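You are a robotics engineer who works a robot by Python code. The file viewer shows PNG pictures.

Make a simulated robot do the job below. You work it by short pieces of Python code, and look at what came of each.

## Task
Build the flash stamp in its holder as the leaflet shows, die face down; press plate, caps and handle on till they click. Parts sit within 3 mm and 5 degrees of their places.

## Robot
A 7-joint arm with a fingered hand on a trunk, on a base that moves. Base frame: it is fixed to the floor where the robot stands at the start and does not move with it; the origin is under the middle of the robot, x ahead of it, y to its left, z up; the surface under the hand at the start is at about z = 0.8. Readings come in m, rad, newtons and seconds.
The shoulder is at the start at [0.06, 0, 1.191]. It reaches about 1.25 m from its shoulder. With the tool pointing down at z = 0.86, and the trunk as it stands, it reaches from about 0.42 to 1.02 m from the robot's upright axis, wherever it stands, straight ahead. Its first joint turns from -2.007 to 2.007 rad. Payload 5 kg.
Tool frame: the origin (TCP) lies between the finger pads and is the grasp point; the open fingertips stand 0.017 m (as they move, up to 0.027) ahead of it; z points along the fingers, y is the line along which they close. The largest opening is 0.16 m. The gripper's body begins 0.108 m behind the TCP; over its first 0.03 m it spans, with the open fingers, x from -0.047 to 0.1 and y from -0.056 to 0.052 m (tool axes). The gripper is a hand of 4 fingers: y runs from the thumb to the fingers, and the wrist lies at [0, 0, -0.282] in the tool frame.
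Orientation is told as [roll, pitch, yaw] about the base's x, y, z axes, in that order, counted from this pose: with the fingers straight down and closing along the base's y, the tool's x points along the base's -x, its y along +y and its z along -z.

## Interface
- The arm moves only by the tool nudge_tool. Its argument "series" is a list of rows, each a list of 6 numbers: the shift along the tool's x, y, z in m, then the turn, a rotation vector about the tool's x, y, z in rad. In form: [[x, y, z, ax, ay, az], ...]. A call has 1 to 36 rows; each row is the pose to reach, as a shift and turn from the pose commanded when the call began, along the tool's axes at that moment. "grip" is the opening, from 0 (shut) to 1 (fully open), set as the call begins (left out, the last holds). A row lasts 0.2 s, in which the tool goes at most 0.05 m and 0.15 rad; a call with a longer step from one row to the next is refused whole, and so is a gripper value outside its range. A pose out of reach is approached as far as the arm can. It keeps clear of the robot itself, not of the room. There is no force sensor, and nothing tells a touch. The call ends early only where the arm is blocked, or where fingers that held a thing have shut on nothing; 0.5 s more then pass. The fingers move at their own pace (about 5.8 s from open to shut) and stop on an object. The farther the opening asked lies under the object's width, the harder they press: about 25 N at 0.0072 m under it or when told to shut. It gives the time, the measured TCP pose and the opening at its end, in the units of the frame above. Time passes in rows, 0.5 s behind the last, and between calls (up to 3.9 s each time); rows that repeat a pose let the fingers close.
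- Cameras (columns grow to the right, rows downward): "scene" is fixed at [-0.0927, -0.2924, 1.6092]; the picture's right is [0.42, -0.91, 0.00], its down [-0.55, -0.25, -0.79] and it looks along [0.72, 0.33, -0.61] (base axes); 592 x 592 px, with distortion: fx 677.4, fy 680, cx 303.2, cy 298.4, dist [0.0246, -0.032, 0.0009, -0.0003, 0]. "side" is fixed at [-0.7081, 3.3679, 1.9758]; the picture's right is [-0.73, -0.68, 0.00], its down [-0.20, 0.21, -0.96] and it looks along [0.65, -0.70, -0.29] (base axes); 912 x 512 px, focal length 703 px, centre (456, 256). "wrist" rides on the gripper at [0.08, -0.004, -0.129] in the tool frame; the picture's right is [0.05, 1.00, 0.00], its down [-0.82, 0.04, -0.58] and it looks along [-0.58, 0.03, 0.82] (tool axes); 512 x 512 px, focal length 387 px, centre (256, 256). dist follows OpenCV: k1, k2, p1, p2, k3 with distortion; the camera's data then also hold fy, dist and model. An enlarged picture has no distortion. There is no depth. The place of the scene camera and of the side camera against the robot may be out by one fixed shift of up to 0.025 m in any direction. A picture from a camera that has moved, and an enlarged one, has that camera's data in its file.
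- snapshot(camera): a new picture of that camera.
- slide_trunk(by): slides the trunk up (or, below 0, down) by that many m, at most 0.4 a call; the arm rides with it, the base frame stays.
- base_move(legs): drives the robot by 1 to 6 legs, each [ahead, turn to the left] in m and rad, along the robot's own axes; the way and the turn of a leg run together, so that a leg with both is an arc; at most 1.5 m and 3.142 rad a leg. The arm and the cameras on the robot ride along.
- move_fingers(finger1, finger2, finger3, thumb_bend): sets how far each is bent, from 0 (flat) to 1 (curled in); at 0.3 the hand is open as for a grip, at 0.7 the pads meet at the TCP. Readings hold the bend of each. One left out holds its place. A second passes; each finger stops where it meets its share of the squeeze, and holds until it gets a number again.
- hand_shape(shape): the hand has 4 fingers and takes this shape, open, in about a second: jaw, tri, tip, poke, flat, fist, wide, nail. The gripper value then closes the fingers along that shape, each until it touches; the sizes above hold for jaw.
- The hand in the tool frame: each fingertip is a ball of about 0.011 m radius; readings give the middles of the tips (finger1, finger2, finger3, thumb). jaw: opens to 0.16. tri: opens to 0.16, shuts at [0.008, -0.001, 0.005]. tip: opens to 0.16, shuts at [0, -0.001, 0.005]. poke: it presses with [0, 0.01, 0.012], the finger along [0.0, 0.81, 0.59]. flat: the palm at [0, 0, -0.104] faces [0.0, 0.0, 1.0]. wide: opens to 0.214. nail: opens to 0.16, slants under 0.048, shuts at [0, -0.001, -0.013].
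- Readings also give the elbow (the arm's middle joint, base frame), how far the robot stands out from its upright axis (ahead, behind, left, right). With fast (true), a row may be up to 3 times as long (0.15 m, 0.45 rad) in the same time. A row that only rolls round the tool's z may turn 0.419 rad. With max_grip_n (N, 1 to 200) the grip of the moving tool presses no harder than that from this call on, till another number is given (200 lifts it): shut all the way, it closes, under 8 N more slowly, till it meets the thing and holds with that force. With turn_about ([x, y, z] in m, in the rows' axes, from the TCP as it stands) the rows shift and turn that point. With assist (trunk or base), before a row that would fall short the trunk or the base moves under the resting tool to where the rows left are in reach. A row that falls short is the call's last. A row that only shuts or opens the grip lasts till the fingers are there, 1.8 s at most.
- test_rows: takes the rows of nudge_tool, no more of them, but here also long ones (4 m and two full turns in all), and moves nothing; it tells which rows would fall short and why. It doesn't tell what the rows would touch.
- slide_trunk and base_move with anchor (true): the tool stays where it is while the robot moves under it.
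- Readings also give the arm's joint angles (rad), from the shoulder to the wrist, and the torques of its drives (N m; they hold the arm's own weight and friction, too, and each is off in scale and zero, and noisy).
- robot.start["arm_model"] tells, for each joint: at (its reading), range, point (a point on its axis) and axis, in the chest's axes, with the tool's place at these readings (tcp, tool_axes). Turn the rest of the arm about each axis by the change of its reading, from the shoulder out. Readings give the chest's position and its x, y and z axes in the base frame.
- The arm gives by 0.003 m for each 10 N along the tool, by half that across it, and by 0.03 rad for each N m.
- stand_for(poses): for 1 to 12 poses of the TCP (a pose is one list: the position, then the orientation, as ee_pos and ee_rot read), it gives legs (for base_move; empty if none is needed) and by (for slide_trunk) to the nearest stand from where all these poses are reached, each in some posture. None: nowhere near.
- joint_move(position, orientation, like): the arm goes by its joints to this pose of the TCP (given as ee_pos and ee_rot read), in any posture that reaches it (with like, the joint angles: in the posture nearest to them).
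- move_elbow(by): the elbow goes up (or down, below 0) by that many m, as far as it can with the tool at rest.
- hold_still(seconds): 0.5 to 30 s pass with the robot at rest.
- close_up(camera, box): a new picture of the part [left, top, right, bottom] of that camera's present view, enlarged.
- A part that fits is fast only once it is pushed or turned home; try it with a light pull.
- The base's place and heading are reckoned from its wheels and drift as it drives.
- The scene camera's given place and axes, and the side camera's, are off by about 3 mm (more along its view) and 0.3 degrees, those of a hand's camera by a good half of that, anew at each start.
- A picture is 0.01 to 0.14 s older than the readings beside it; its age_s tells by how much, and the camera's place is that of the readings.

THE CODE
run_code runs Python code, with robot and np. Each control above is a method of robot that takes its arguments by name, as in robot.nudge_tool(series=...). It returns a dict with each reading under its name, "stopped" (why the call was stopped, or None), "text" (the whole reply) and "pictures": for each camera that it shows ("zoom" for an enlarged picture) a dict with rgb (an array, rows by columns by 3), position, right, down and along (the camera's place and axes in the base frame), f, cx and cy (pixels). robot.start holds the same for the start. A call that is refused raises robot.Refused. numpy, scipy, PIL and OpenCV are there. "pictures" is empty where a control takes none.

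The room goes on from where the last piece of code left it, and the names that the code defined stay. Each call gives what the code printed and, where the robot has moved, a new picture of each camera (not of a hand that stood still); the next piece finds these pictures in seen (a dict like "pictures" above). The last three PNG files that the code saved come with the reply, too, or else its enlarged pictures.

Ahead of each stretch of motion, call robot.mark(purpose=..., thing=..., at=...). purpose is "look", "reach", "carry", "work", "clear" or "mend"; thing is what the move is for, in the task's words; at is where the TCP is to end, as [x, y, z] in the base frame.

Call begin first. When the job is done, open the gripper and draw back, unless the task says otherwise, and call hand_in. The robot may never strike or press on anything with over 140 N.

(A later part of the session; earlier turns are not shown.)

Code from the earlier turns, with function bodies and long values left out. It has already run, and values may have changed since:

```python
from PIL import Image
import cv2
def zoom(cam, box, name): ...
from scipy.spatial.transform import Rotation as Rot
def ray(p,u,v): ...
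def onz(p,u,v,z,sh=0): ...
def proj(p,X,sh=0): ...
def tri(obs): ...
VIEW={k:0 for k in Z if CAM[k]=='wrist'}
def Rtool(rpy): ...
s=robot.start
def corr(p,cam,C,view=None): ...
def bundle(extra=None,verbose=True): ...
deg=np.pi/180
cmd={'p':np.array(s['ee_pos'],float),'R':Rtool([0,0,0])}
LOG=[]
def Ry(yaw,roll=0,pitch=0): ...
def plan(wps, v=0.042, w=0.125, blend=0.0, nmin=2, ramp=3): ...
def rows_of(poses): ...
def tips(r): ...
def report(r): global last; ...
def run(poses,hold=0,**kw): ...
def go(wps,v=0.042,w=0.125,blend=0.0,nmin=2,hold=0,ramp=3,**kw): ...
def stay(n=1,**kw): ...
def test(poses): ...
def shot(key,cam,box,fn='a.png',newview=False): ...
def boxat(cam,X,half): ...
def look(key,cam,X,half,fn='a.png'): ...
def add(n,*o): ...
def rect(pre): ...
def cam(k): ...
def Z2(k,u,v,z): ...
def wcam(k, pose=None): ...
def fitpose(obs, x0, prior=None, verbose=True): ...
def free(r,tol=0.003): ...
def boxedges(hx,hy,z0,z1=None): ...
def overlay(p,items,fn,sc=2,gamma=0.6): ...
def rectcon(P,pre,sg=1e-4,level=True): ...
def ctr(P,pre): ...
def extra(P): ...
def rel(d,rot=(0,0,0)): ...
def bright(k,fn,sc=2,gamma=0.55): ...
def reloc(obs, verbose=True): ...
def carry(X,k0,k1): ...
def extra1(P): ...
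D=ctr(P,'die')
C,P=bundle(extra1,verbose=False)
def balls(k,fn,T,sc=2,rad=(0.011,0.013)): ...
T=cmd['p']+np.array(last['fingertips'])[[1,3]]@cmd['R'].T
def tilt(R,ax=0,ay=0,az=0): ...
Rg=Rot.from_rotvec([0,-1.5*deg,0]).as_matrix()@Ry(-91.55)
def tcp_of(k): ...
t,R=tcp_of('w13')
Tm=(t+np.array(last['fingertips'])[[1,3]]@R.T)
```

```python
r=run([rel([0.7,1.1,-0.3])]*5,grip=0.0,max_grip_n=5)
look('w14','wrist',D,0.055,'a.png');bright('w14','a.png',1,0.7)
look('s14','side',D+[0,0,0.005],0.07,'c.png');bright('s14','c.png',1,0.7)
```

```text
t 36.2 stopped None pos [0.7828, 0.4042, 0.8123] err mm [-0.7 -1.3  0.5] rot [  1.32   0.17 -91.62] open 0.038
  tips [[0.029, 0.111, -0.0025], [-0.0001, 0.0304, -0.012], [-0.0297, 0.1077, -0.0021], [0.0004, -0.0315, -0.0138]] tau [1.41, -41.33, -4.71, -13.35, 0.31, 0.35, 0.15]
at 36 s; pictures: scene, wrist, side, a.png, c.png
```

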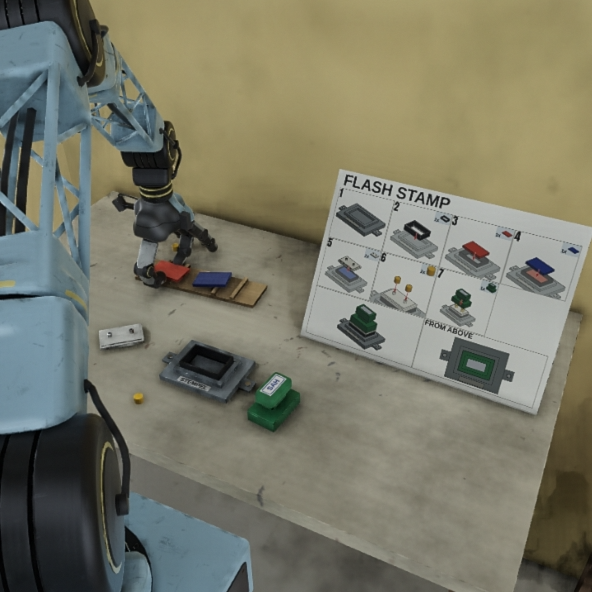

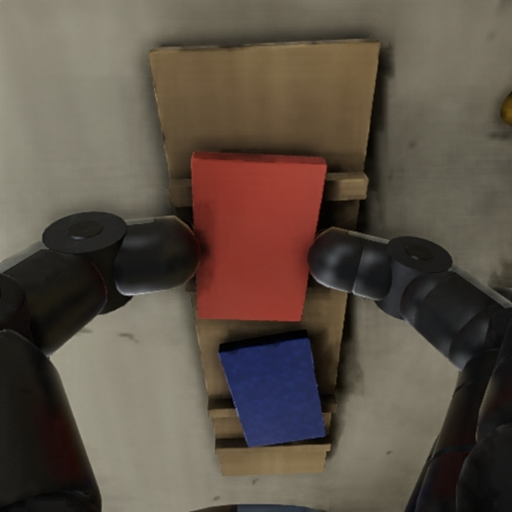

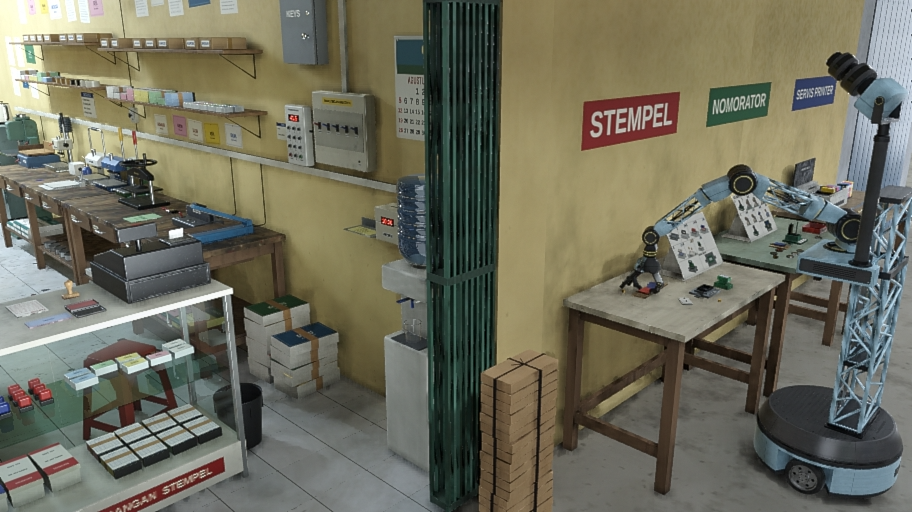

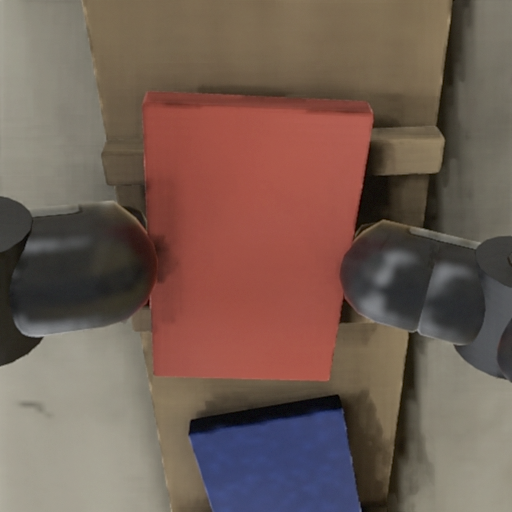

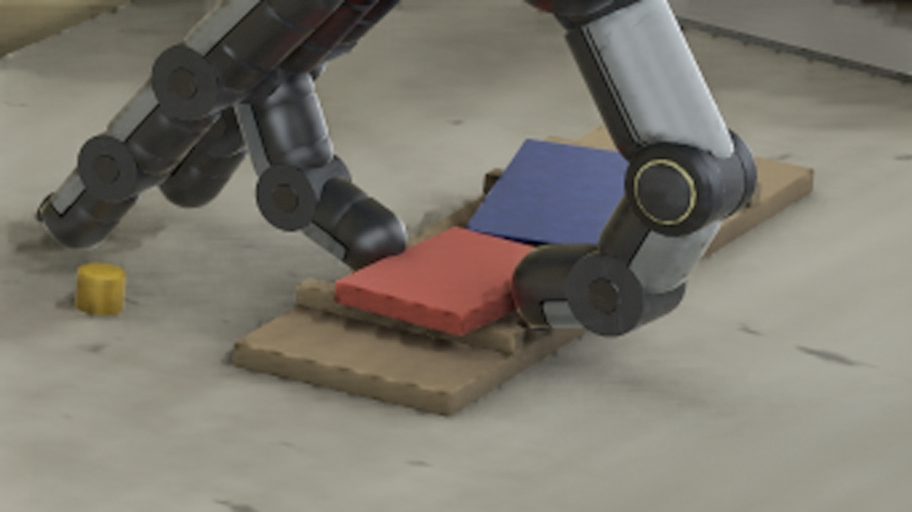

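```python
robot.mark(purpose='carry',thing='die',at=[0.5803,0.197,0.828])
r=go([rel([0,0,24])],v=0.008,ramp=1)
look('w15','wrist',D+[0,0,0.024],0.055,'a.png');bright('w15','a.png',1,0.7)
look('s15','side',D+[0,0,0.02],0.07,'c.png');bright('s15','c.png',1,0.7)
```

```text
t 37.4 stopped None pos [0.7813, 0.4047, 0.8356] err mm [-2.2 -0.8 -0.2] rot [  1.38   0.17 -91.62] open 0.0377
  tips [[0.0298, 0.1015, 0.0024], [-0.0001, 0.0304, -0.012], [-0.0294, 0.1003, 0.0023], [0.0004, -0.0315, -0.0138]] tau [1.54, -41.52, -4.3, -13.34, 0.21, 0.38, 0.18]
at 37 s; pictures: scene, wrist, side, a.png, c.png
```

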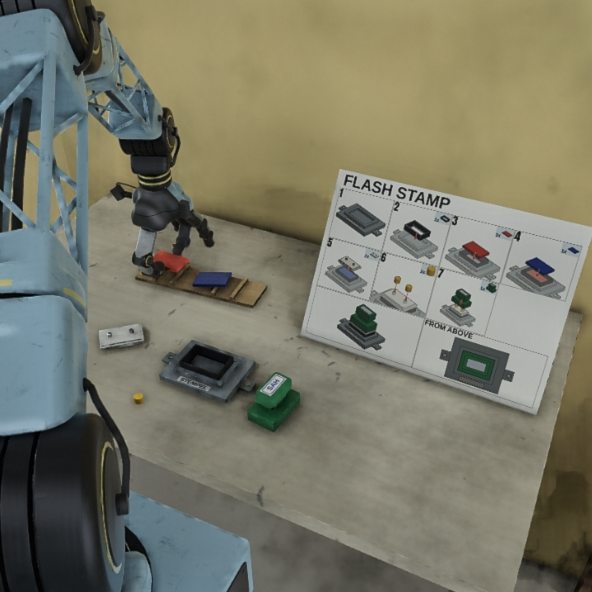

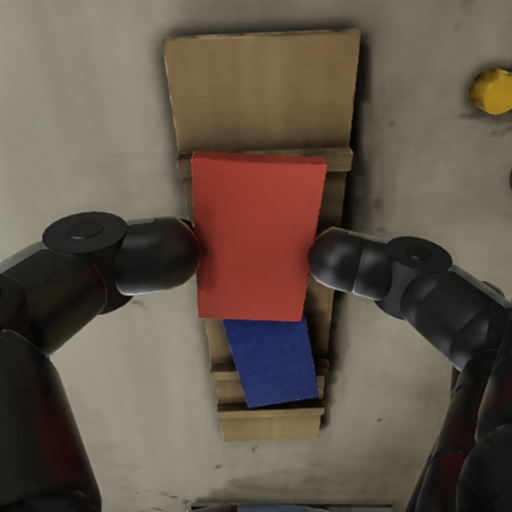

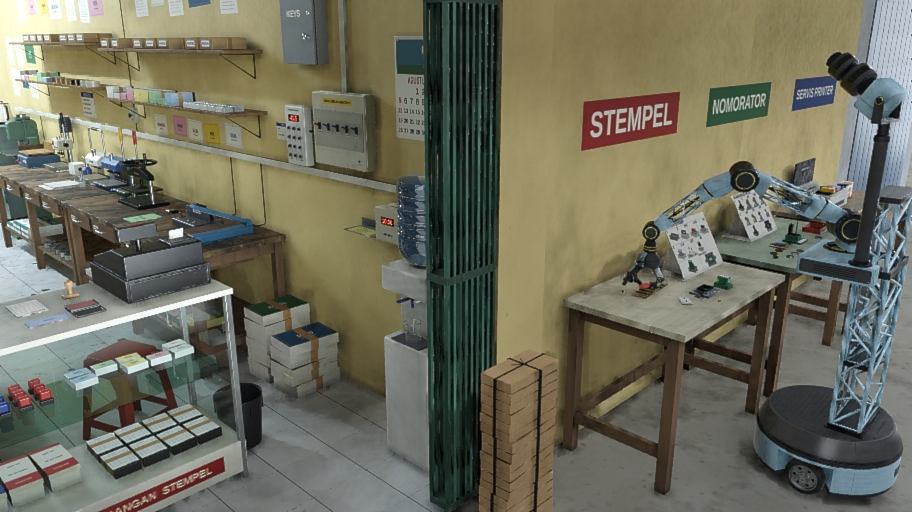

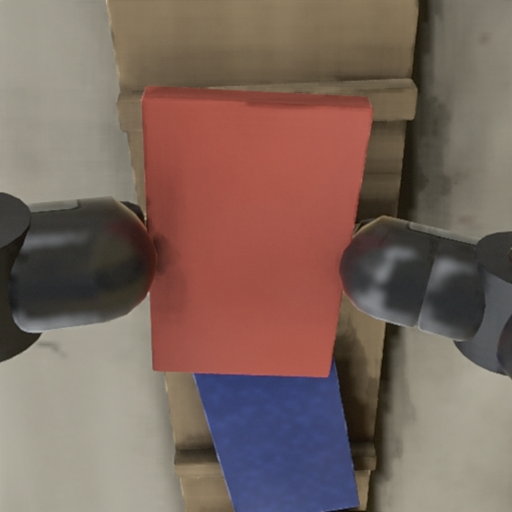

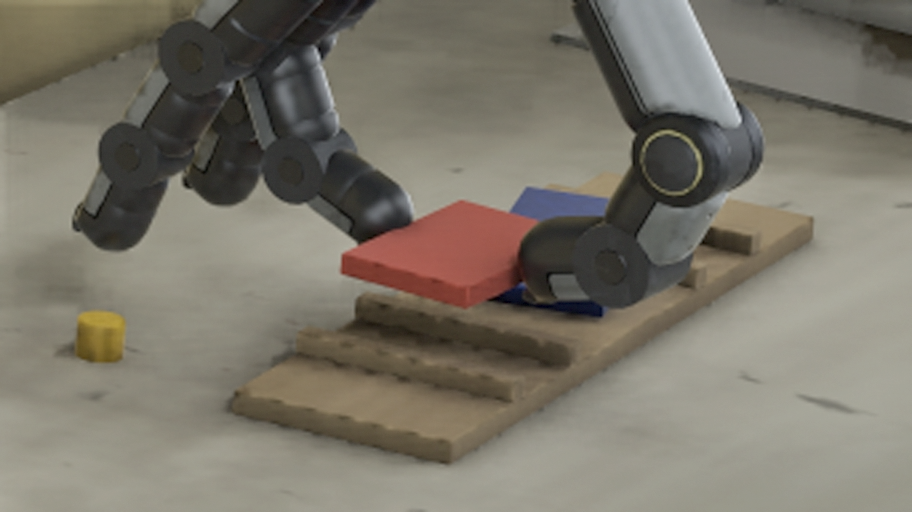

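```python
FC=ctr(P,'F').copy()
Rp=Rot.from_rotvec([0,-1.5*deg,0]).as_matrix()@Ry(-91.25)
r=go([([0.77,0.392,0.862],None),([0.598,0.214,0.862],Rp),([0.5806,0.1972,0.852],Rp),([0.5806,0.1972,0.8335],Rp)],v=0.028,blend=0.008)
look('w16','wrist',FC+[0,0,0.005],0.058,'a.png');bright('w16','a.png',2,0.6)
look('c16','scene',FC,0.06,'b.png');bright('c16','b.png',2,0.6)
look('s16','side',FC,0.07,'c.png');bright('s16','c.png',1,0.6)
```

```text
t 40.7 stopped None pos [0.5788, 0.1969, 0.8344] err mm [-1.8 -0.3  0.9] rot [  1.09   0.11 -91.1 ] open 0.0377
  tips [[0.0298, 0.1015, 0.0024], [-0.0001, 0.0304, -0.012], [-0.0294, 0.1003, 0.0023], [0.0004, -0.0315, -0.0138]] tau [1.88, -29.19, -2.82, -7.79, 0.3, 0.37, 0.14]
at 41 s; pictures: scene, wrist, side, a.png, b.png, c.png
```

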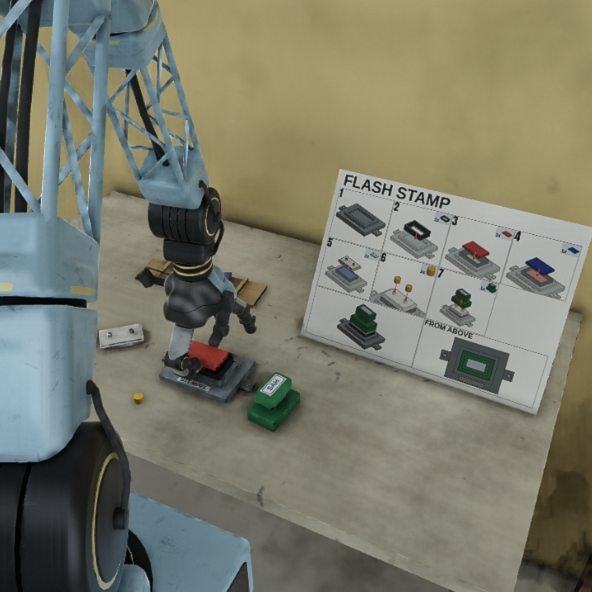

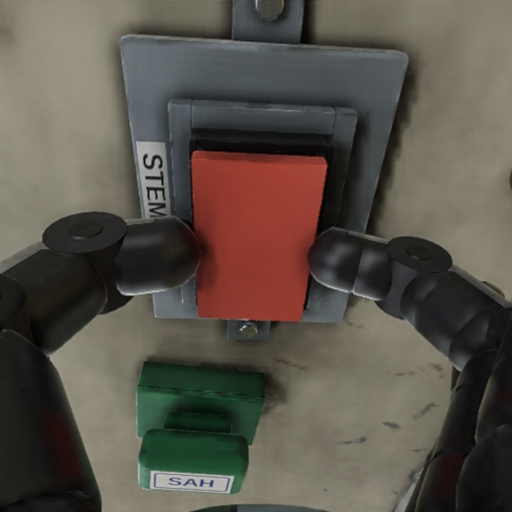

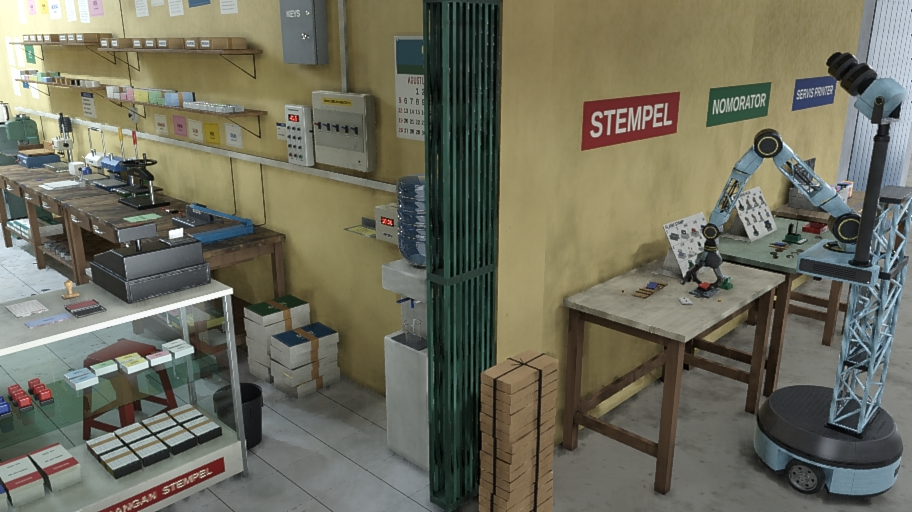

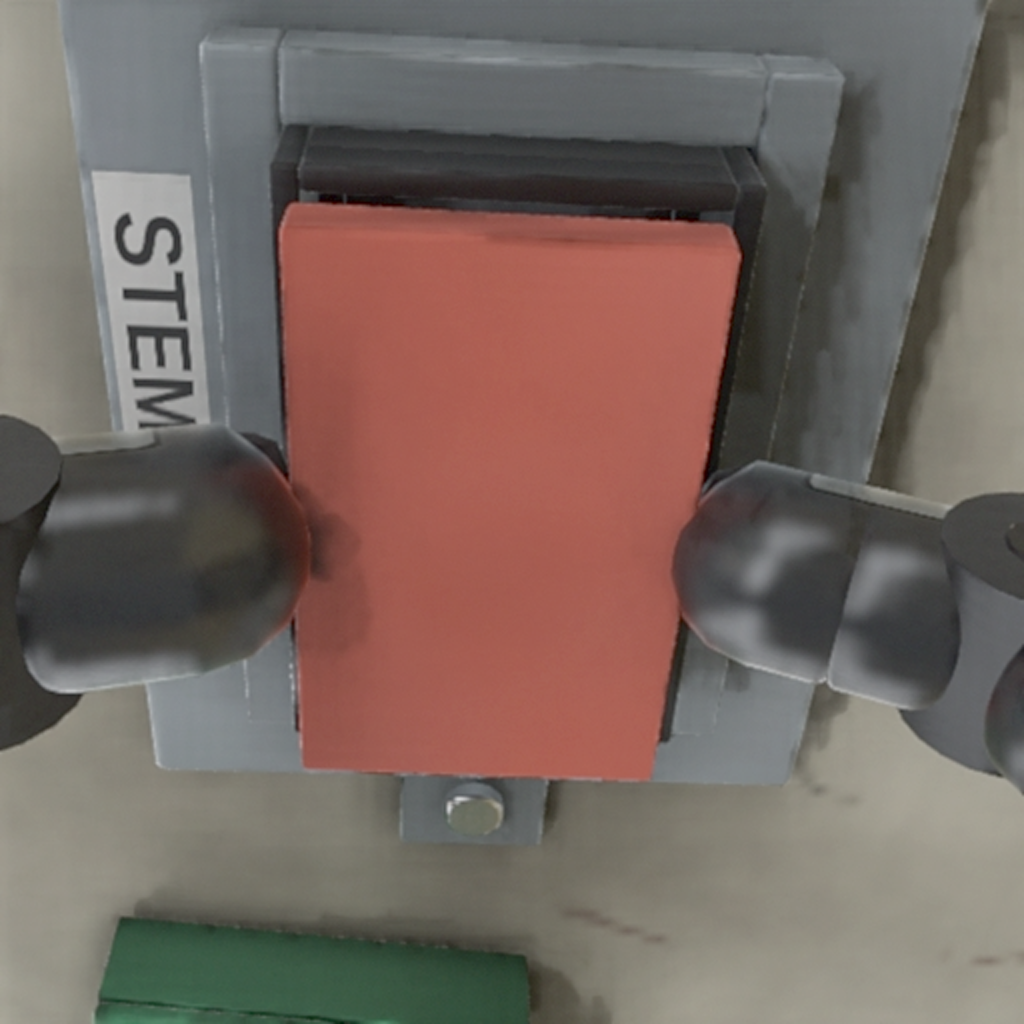

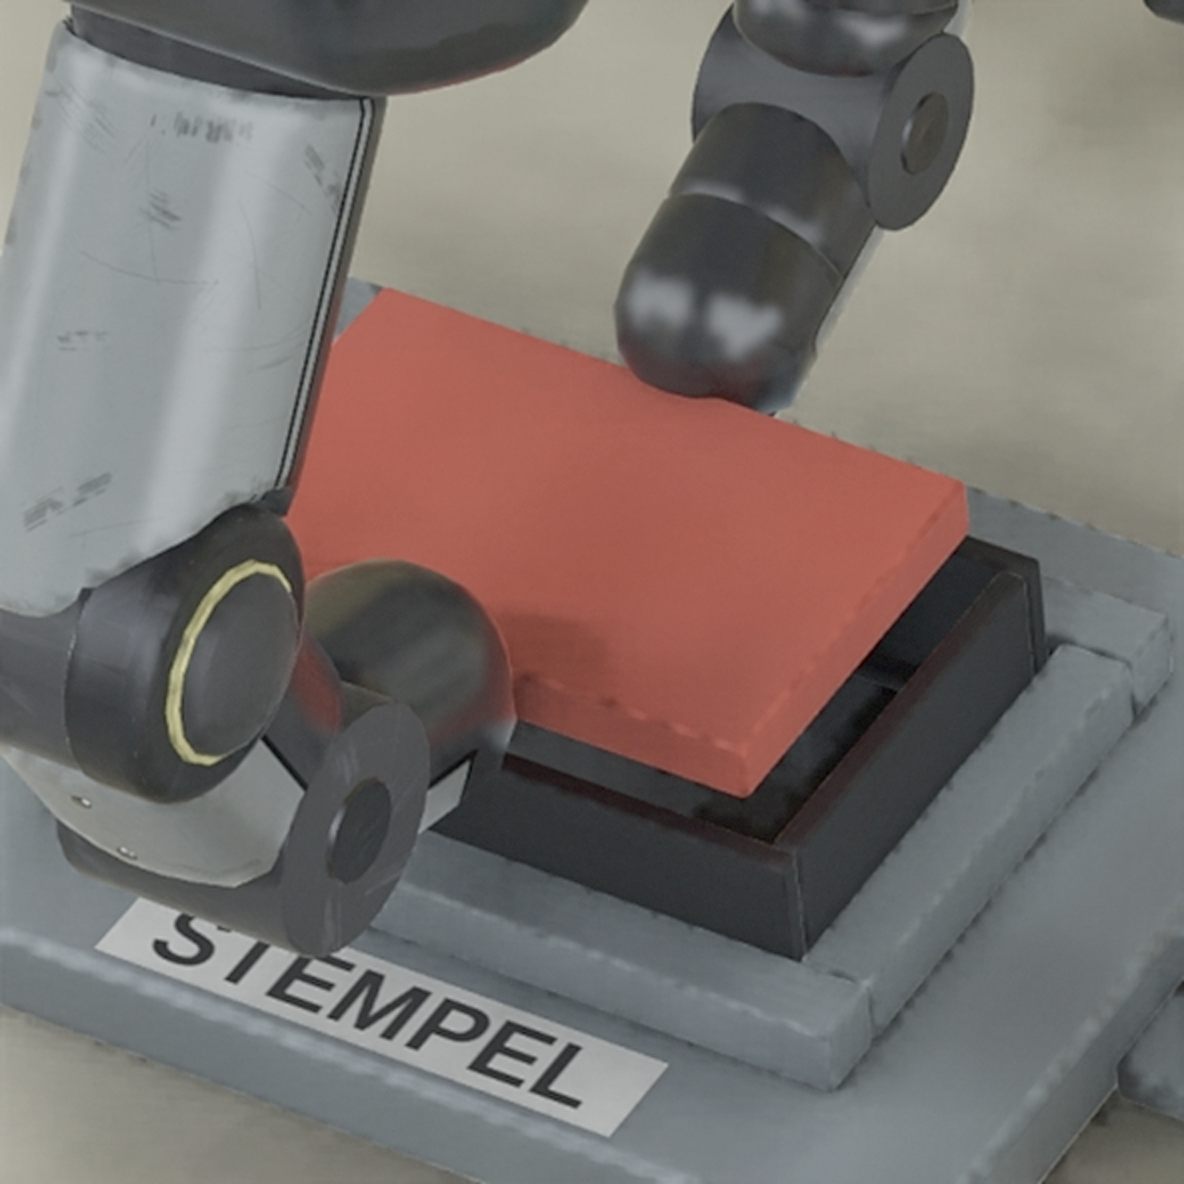

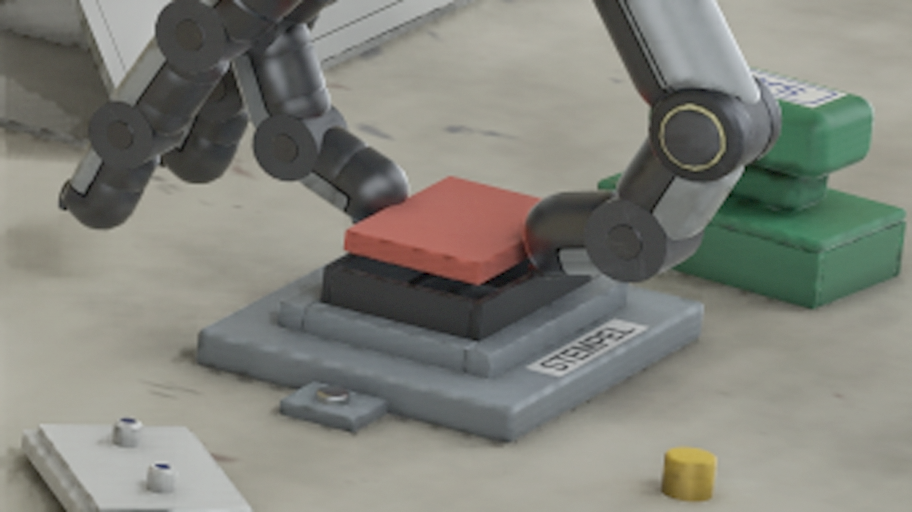

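```python
def h2(L): return [(k,n,u/2,v/2) for k,n,u,v in L]
reloc(h2([('w16','F_np',272,163),('w16','F_fp',767,185),('w16','F_fm',670,742),('w16','lab_np',91,171),('w16','lab_fp',190,175),('w16','boltR',474,816),('w16','in_np',282,123),('w16','in_fp',757,146)]))
def local(k,L,sc=1):
    # fixed camera picture, shifted so that the known points match
    p=cam(k);d=np.array([np.array([u,v])/sc-proj(p,P[n]) for n,u,v in L]);print(k,'px off',np.round(d,1).tolist())
    p['cx']=p['cx']+d[:,0].mean();p['cy']=p['cy']+d[:,1].mean();return p
w=cam('w16');c_=local('c16',[('F_fm',1039,559),('F_nm',793,857),('lab_fm',668,1065),('lab_nm',610,1137),('lab_np',94,948)],2);s_=local('s16',[('F_fp',323,268),('F_np',477,305)])
SG={'np':(-1,1),'fp':(1,1),'fm':(1,-1),'nm':(-1,-1)}
def ob(p,a,b,z,L,sc,sg): return [(p,(SG[n][0]*a,SG[n][1]*b,z),(u/sc,v/sc),sg) for n,u,v in L]
a,b=0.0214,0.0343
xd=fitpose(ob(w,a,b,0,[('np',279,229),('fp',742,251),('fm',650,781),('nm',303,768)],2,1.5e-4)+ob(w,a,b,-.006,[('np',289,201),('fp',731,225)],2,2e-4)
 +ob(c_,a,b,0,[('fp',385,288),('fm',965,482),('nm',745,752)],2,3e-4)+ob(c_,a,b,-.006,[('nm',748,799),('fm',969,530)],2,3e-4)
 +ob(s_,a,b,0,[('fp',345,232),('np',480,264),('fm',450,176)],1,5e-4)+ob(s_,a,b,-.006,[('np',480,286),('fp',345,251)],1,5e-4),[*FC[:2],0.843,0,0,-1.2])
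print('frame',FC,Z2('w16',150,95.5,FC[2]-0.0002),Z2('w16',367,106,FC[2]-0.0003))
Rd=Rot.from_euler('xyz',xd[3:],degrees=True).as_matrix()
print('die bottom corners',[xd[:3]+Rd@[sx*a,sy*b,-.006] for sx,sy in SG.values()])
```

```text
reloc [ 0.0013  0.0002 -0.0006  0.001  -0.0008  0.0004] [ 0.1 -0.   0.4  0.3  0.1  0.   0.  -0.9 -0.5 -0.7  0.8 -0.3 -0.   0.7
 -0.6  0.6]
c16 px off [[-0.7, -0.2], [5.3, -4.8], [-1.0, 0.2], [0.0, -0.1], [-0.4, 0.1]]
s16 px off [[-1.5, 0.7], [-4.0, -0.1]]
pose [ 0.5784  0.198   0.8436 -0.2227 -0.7521 -1.2558] sd [0.0001 0.0001 0.0001 0.1727 0.2691 0.0946] res [ 0.2 -1.1 -1.6 -0.5  0.1 -0.9 -0.9 -0.  -0.8  1.6 -0.7  0.8  1.2 -0.6
  1.2  0.  -0.7  0.3  0.  -0.6  1.4 -1.2 -0.8 -0.7 -0.5  1.  -1.3  0.2
 -1.9 -0.9 -2.1 -0.8]
frame [0.5797 0.1966 0.8318] [0.5584 0.2321 0.8316] [0.6022 0.231  0.8315]
die bottom corners [array([0.5578, 0.2327, 0.8372]), array([0.6006, 0.2318, 0.8378]), array([0.5991, 0.1632, 0.8381]), array([0.5563, 0.1642, 0.8375])]
at 41 s; pictures: none, as the robot has not moved
```

```python
r=go([rel([0.9,-1.3,-4.2])],v=0.003,ramp=1)
look('w17','wrist',FC+[0,0,0.005],0.058,'a.png');bright('w17','a.png',2,0.6)
look('c17','scene',FC,0.06,'b.png');bright('c17','b.png',2,0.6)
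look('s17','side',FC,0.07,'c.png');bright('s17','c.png',1,0.6)
```

```text
t 41.6 stopped None pos [0.5803, 0.1965, 0.8303] err mm [-1.2  0.6  1. ] rot [  1.09   0.11 -91.1 ] open 0.0384
  tips [[0.0298, 0.1015, 0.0024], [-0.0001, 0.0304, -0.012], [-0.0294, 0.1003, 0.0023], [0.0004, -0.0315, -0.0138]] tau [2.08, -28.03, -2.87, -7.77, 0.28, 0.3, 0.08]
at 42 s; pictures: scene, wrist, side, a.png, b.png, c.png
```

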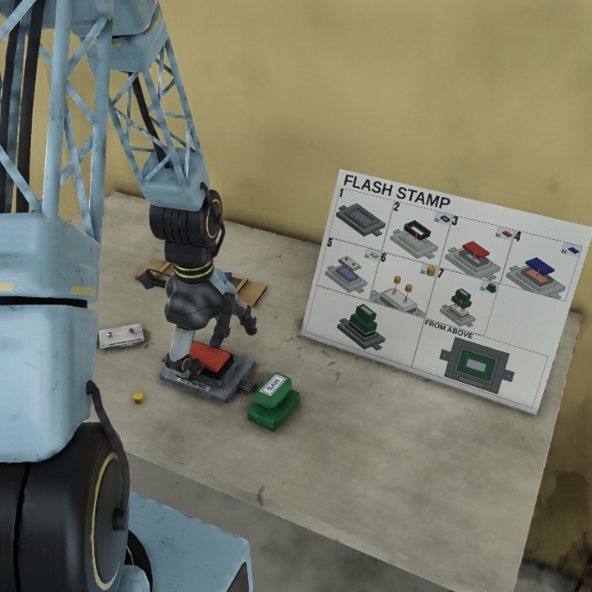

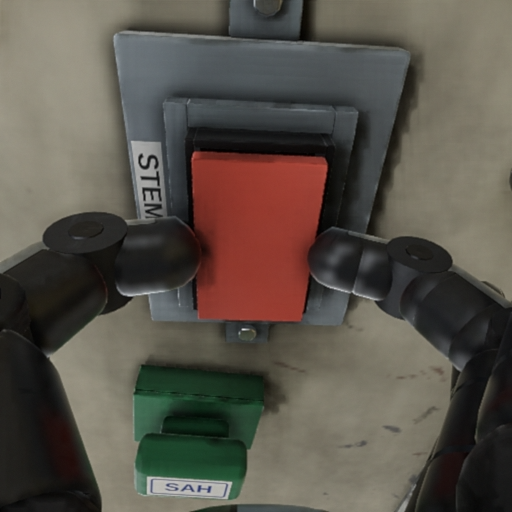

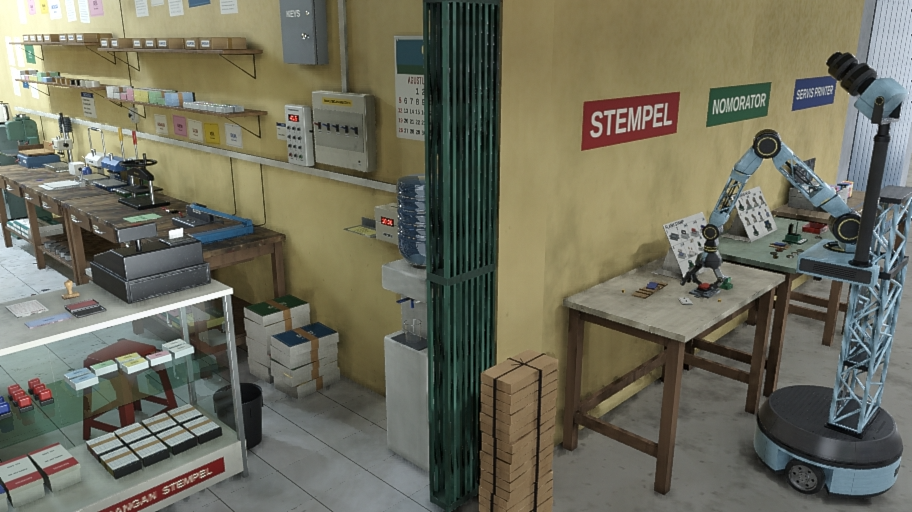

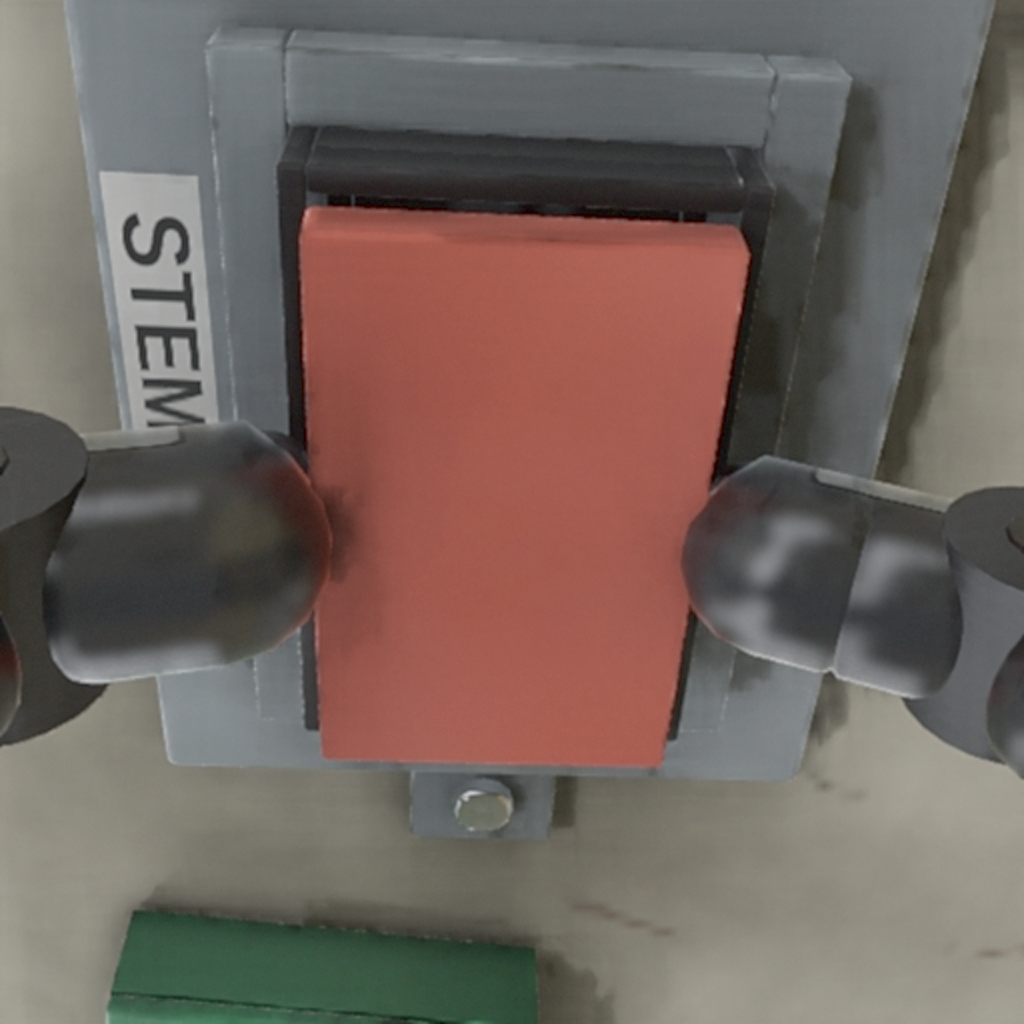

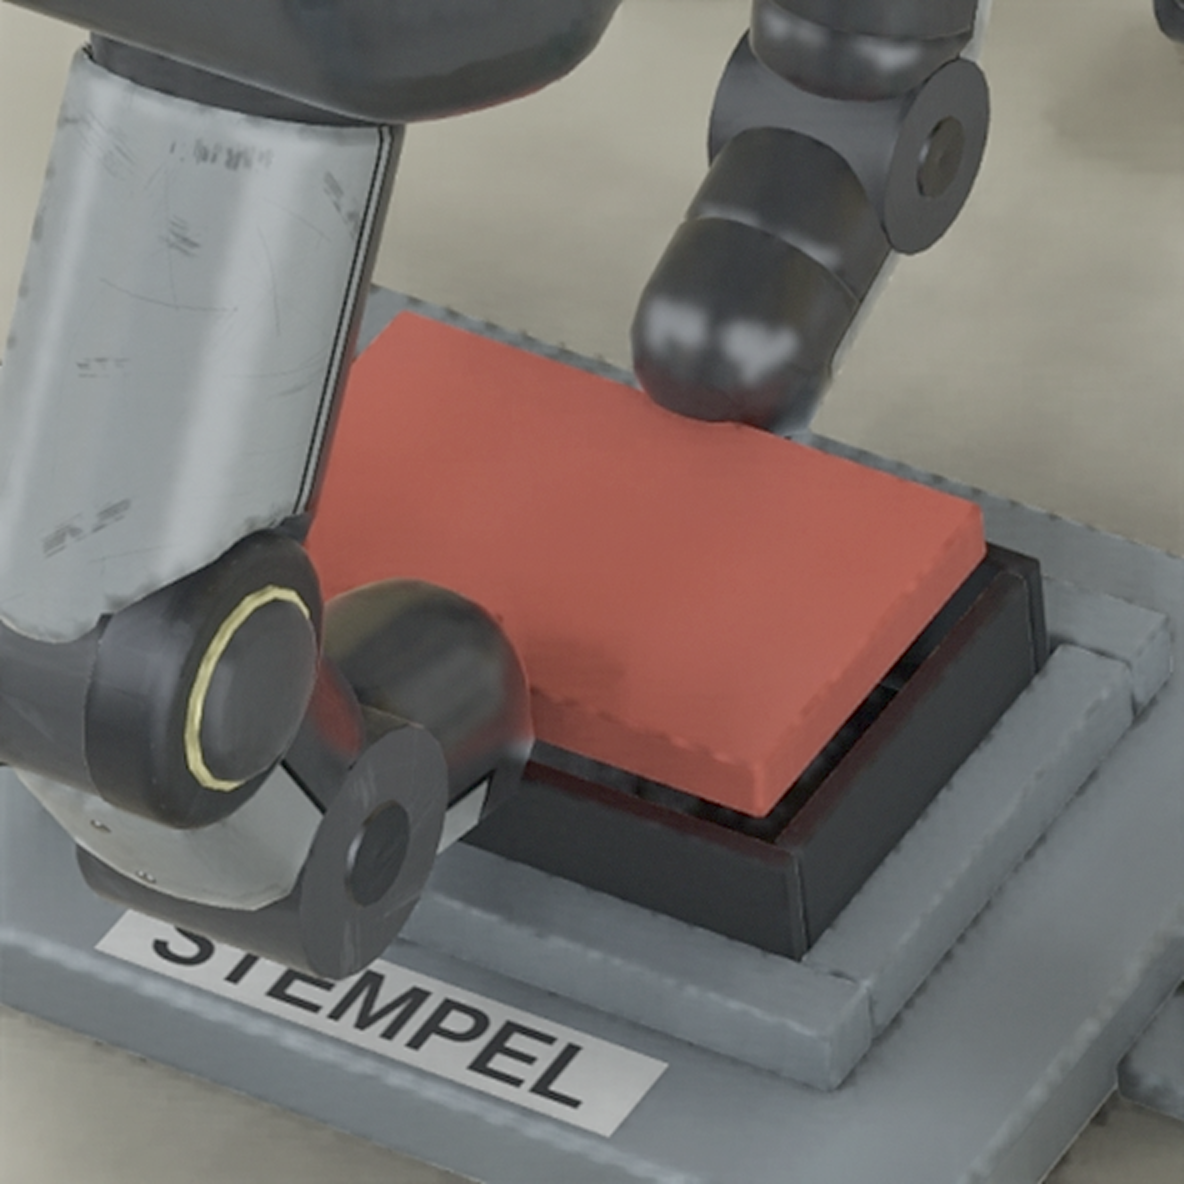

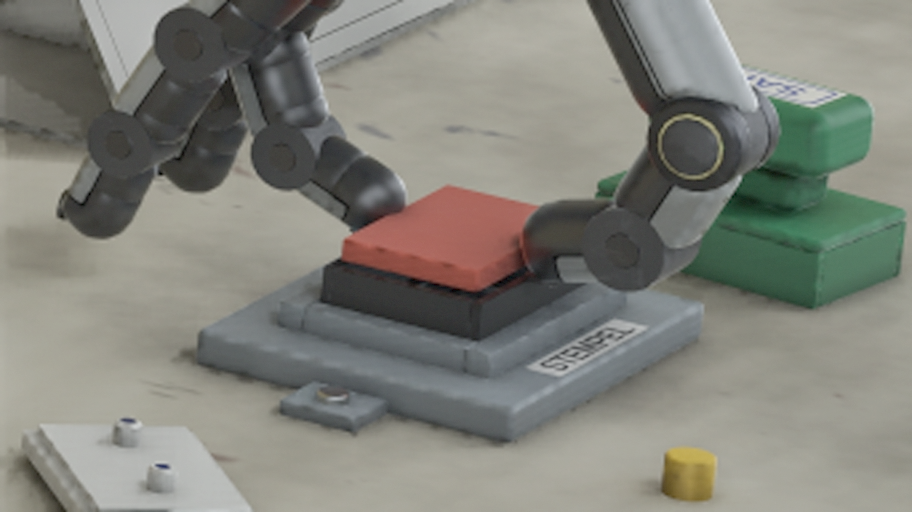

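```python
reloc(h2([('w17','F_np',279,164),('w17','F_fp',776,187),('w17','F_fm',677,740),('w17','F_nm',305,728),('w17','lab_np',99,171),('w17','lab_fp',197,175),('w17','boltR',483,812),('w17','in_np',289,124),('w17','in_fp',765,146)]))
w=cam('w17');c_=local('c17',[('F_fm',1039,559),('lab_fm',668,1065),('lab_nm',610,1137),('lab_np',94,948)],2);s_=local('s17',[('F_fp',323,268),('F_np',477,305)])
xd2=fitpose(ob(w,a,b,0,[('np',300,234),('fp',751,253),('fm',661,767),('nm',322,757)],2,1.5e-4)+ob(w,a,b,-.006,[('np',307,206),('fp',739,226)],2,2e-4)
 +ob(c_,a,b,0,[('fp',402,311),('fm',982,507),('nm',760,772)],2,3e-4)+ob(c_,a,b,-.006,[('nm',764,819),('fm',987,555)],2,3e-4)
 +ob(s_,a,b,0,[('fp',343,240),('np',478,272),('fm',447,185)],1,5e-4)+ob(s_,a,b,-.006,[('np',477,294),('fp',342,260)],1,5e-4),[*FC[:2],0.843,0,0,-1.2])
print(carry(xd[:3],'w16','w17'))
t,R=tcp_of('w17');print(t-cmd['p'],t+np.array(last['fingertips'])[[1,3]]@R.T)
```

```text
reloc [ 0.0005  0.0005 -0.0006  0.     -0.0009  0.0006] [-0.3 -0.7 -0.5 -0.3 -0.   0.4  0.3  2.2  0.3 -1.   0.3 -0.6  0.7 -0.4
  0.1  0.2 -1.   1.1]
c17 px off [[-0.7, -0.2], [-1.0, 0.2], [0.0, -0.1], [-0.4, 0.1]]
s17 px off [[-1.5, 0.7], [-4.0, -0.1]]
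pose [ 0.5794  0.1967  0.8405  0.0477  0.037  -1.184 ] sd [0.0001 0.0001 0.0001 0.1718 0.2677 0.0945] res [-0.4 -2.  -1.4 -1.  -0.1 -0.5 -0.6  0.5 -0.3  1.  -0.3  1.1  1.2 -0.4
  1.2  0.3  0.2  0.7  0.4  0.   0.8 -0.9 -1.  -0.5 -0.6  0.1 -1.1  0.3
 -1.2 -1.7 -1.5 -1.2]
[0.5792 0.1967 0.8402]
[-0.0016  0.0006  0.0011] [[0.6101 0.1959 0.8429]
 [0.5482 0.1975 0.8435]]
at 42 s; pictures: none, as the robot has not moved
```

```python
r=go([rel([0.25,0,-2.4])],v=0.0015,ramp=1)
BX=boxat('wrist',FC+[0,0,0.005],0.058)
shot('w18','wrist',BX,'a.png');bright('w18','a.png',2,0.6)
look('c18','scene',FC,0.06,'b.png');bright('c18','b.png',2,0.6)
look('s18','side',FC,0.07,'c.png');bright('s18','c.png',2,0.5)
```

```text
t 42.4 stopped None pos [0.581, 0.1964, 0.8306] err mm [-0.8  0.5  3.7] rot [  1.09   0.11 -91.1 ] open 0.0387
  tips [[0.0298, 0.1015, 0.0024], [-0.0001, 0.0304, -0.012], [-0.0294, 0.1003, 0.0023], [-0.0001, -0.0303, -0.0136]] tau [3.04, -26.01, -2.95, -6.71, 0.23, 0.09, 0.12]
at 42 s; pictures: scene, wrist, side, a.png, b.png, c.png
```

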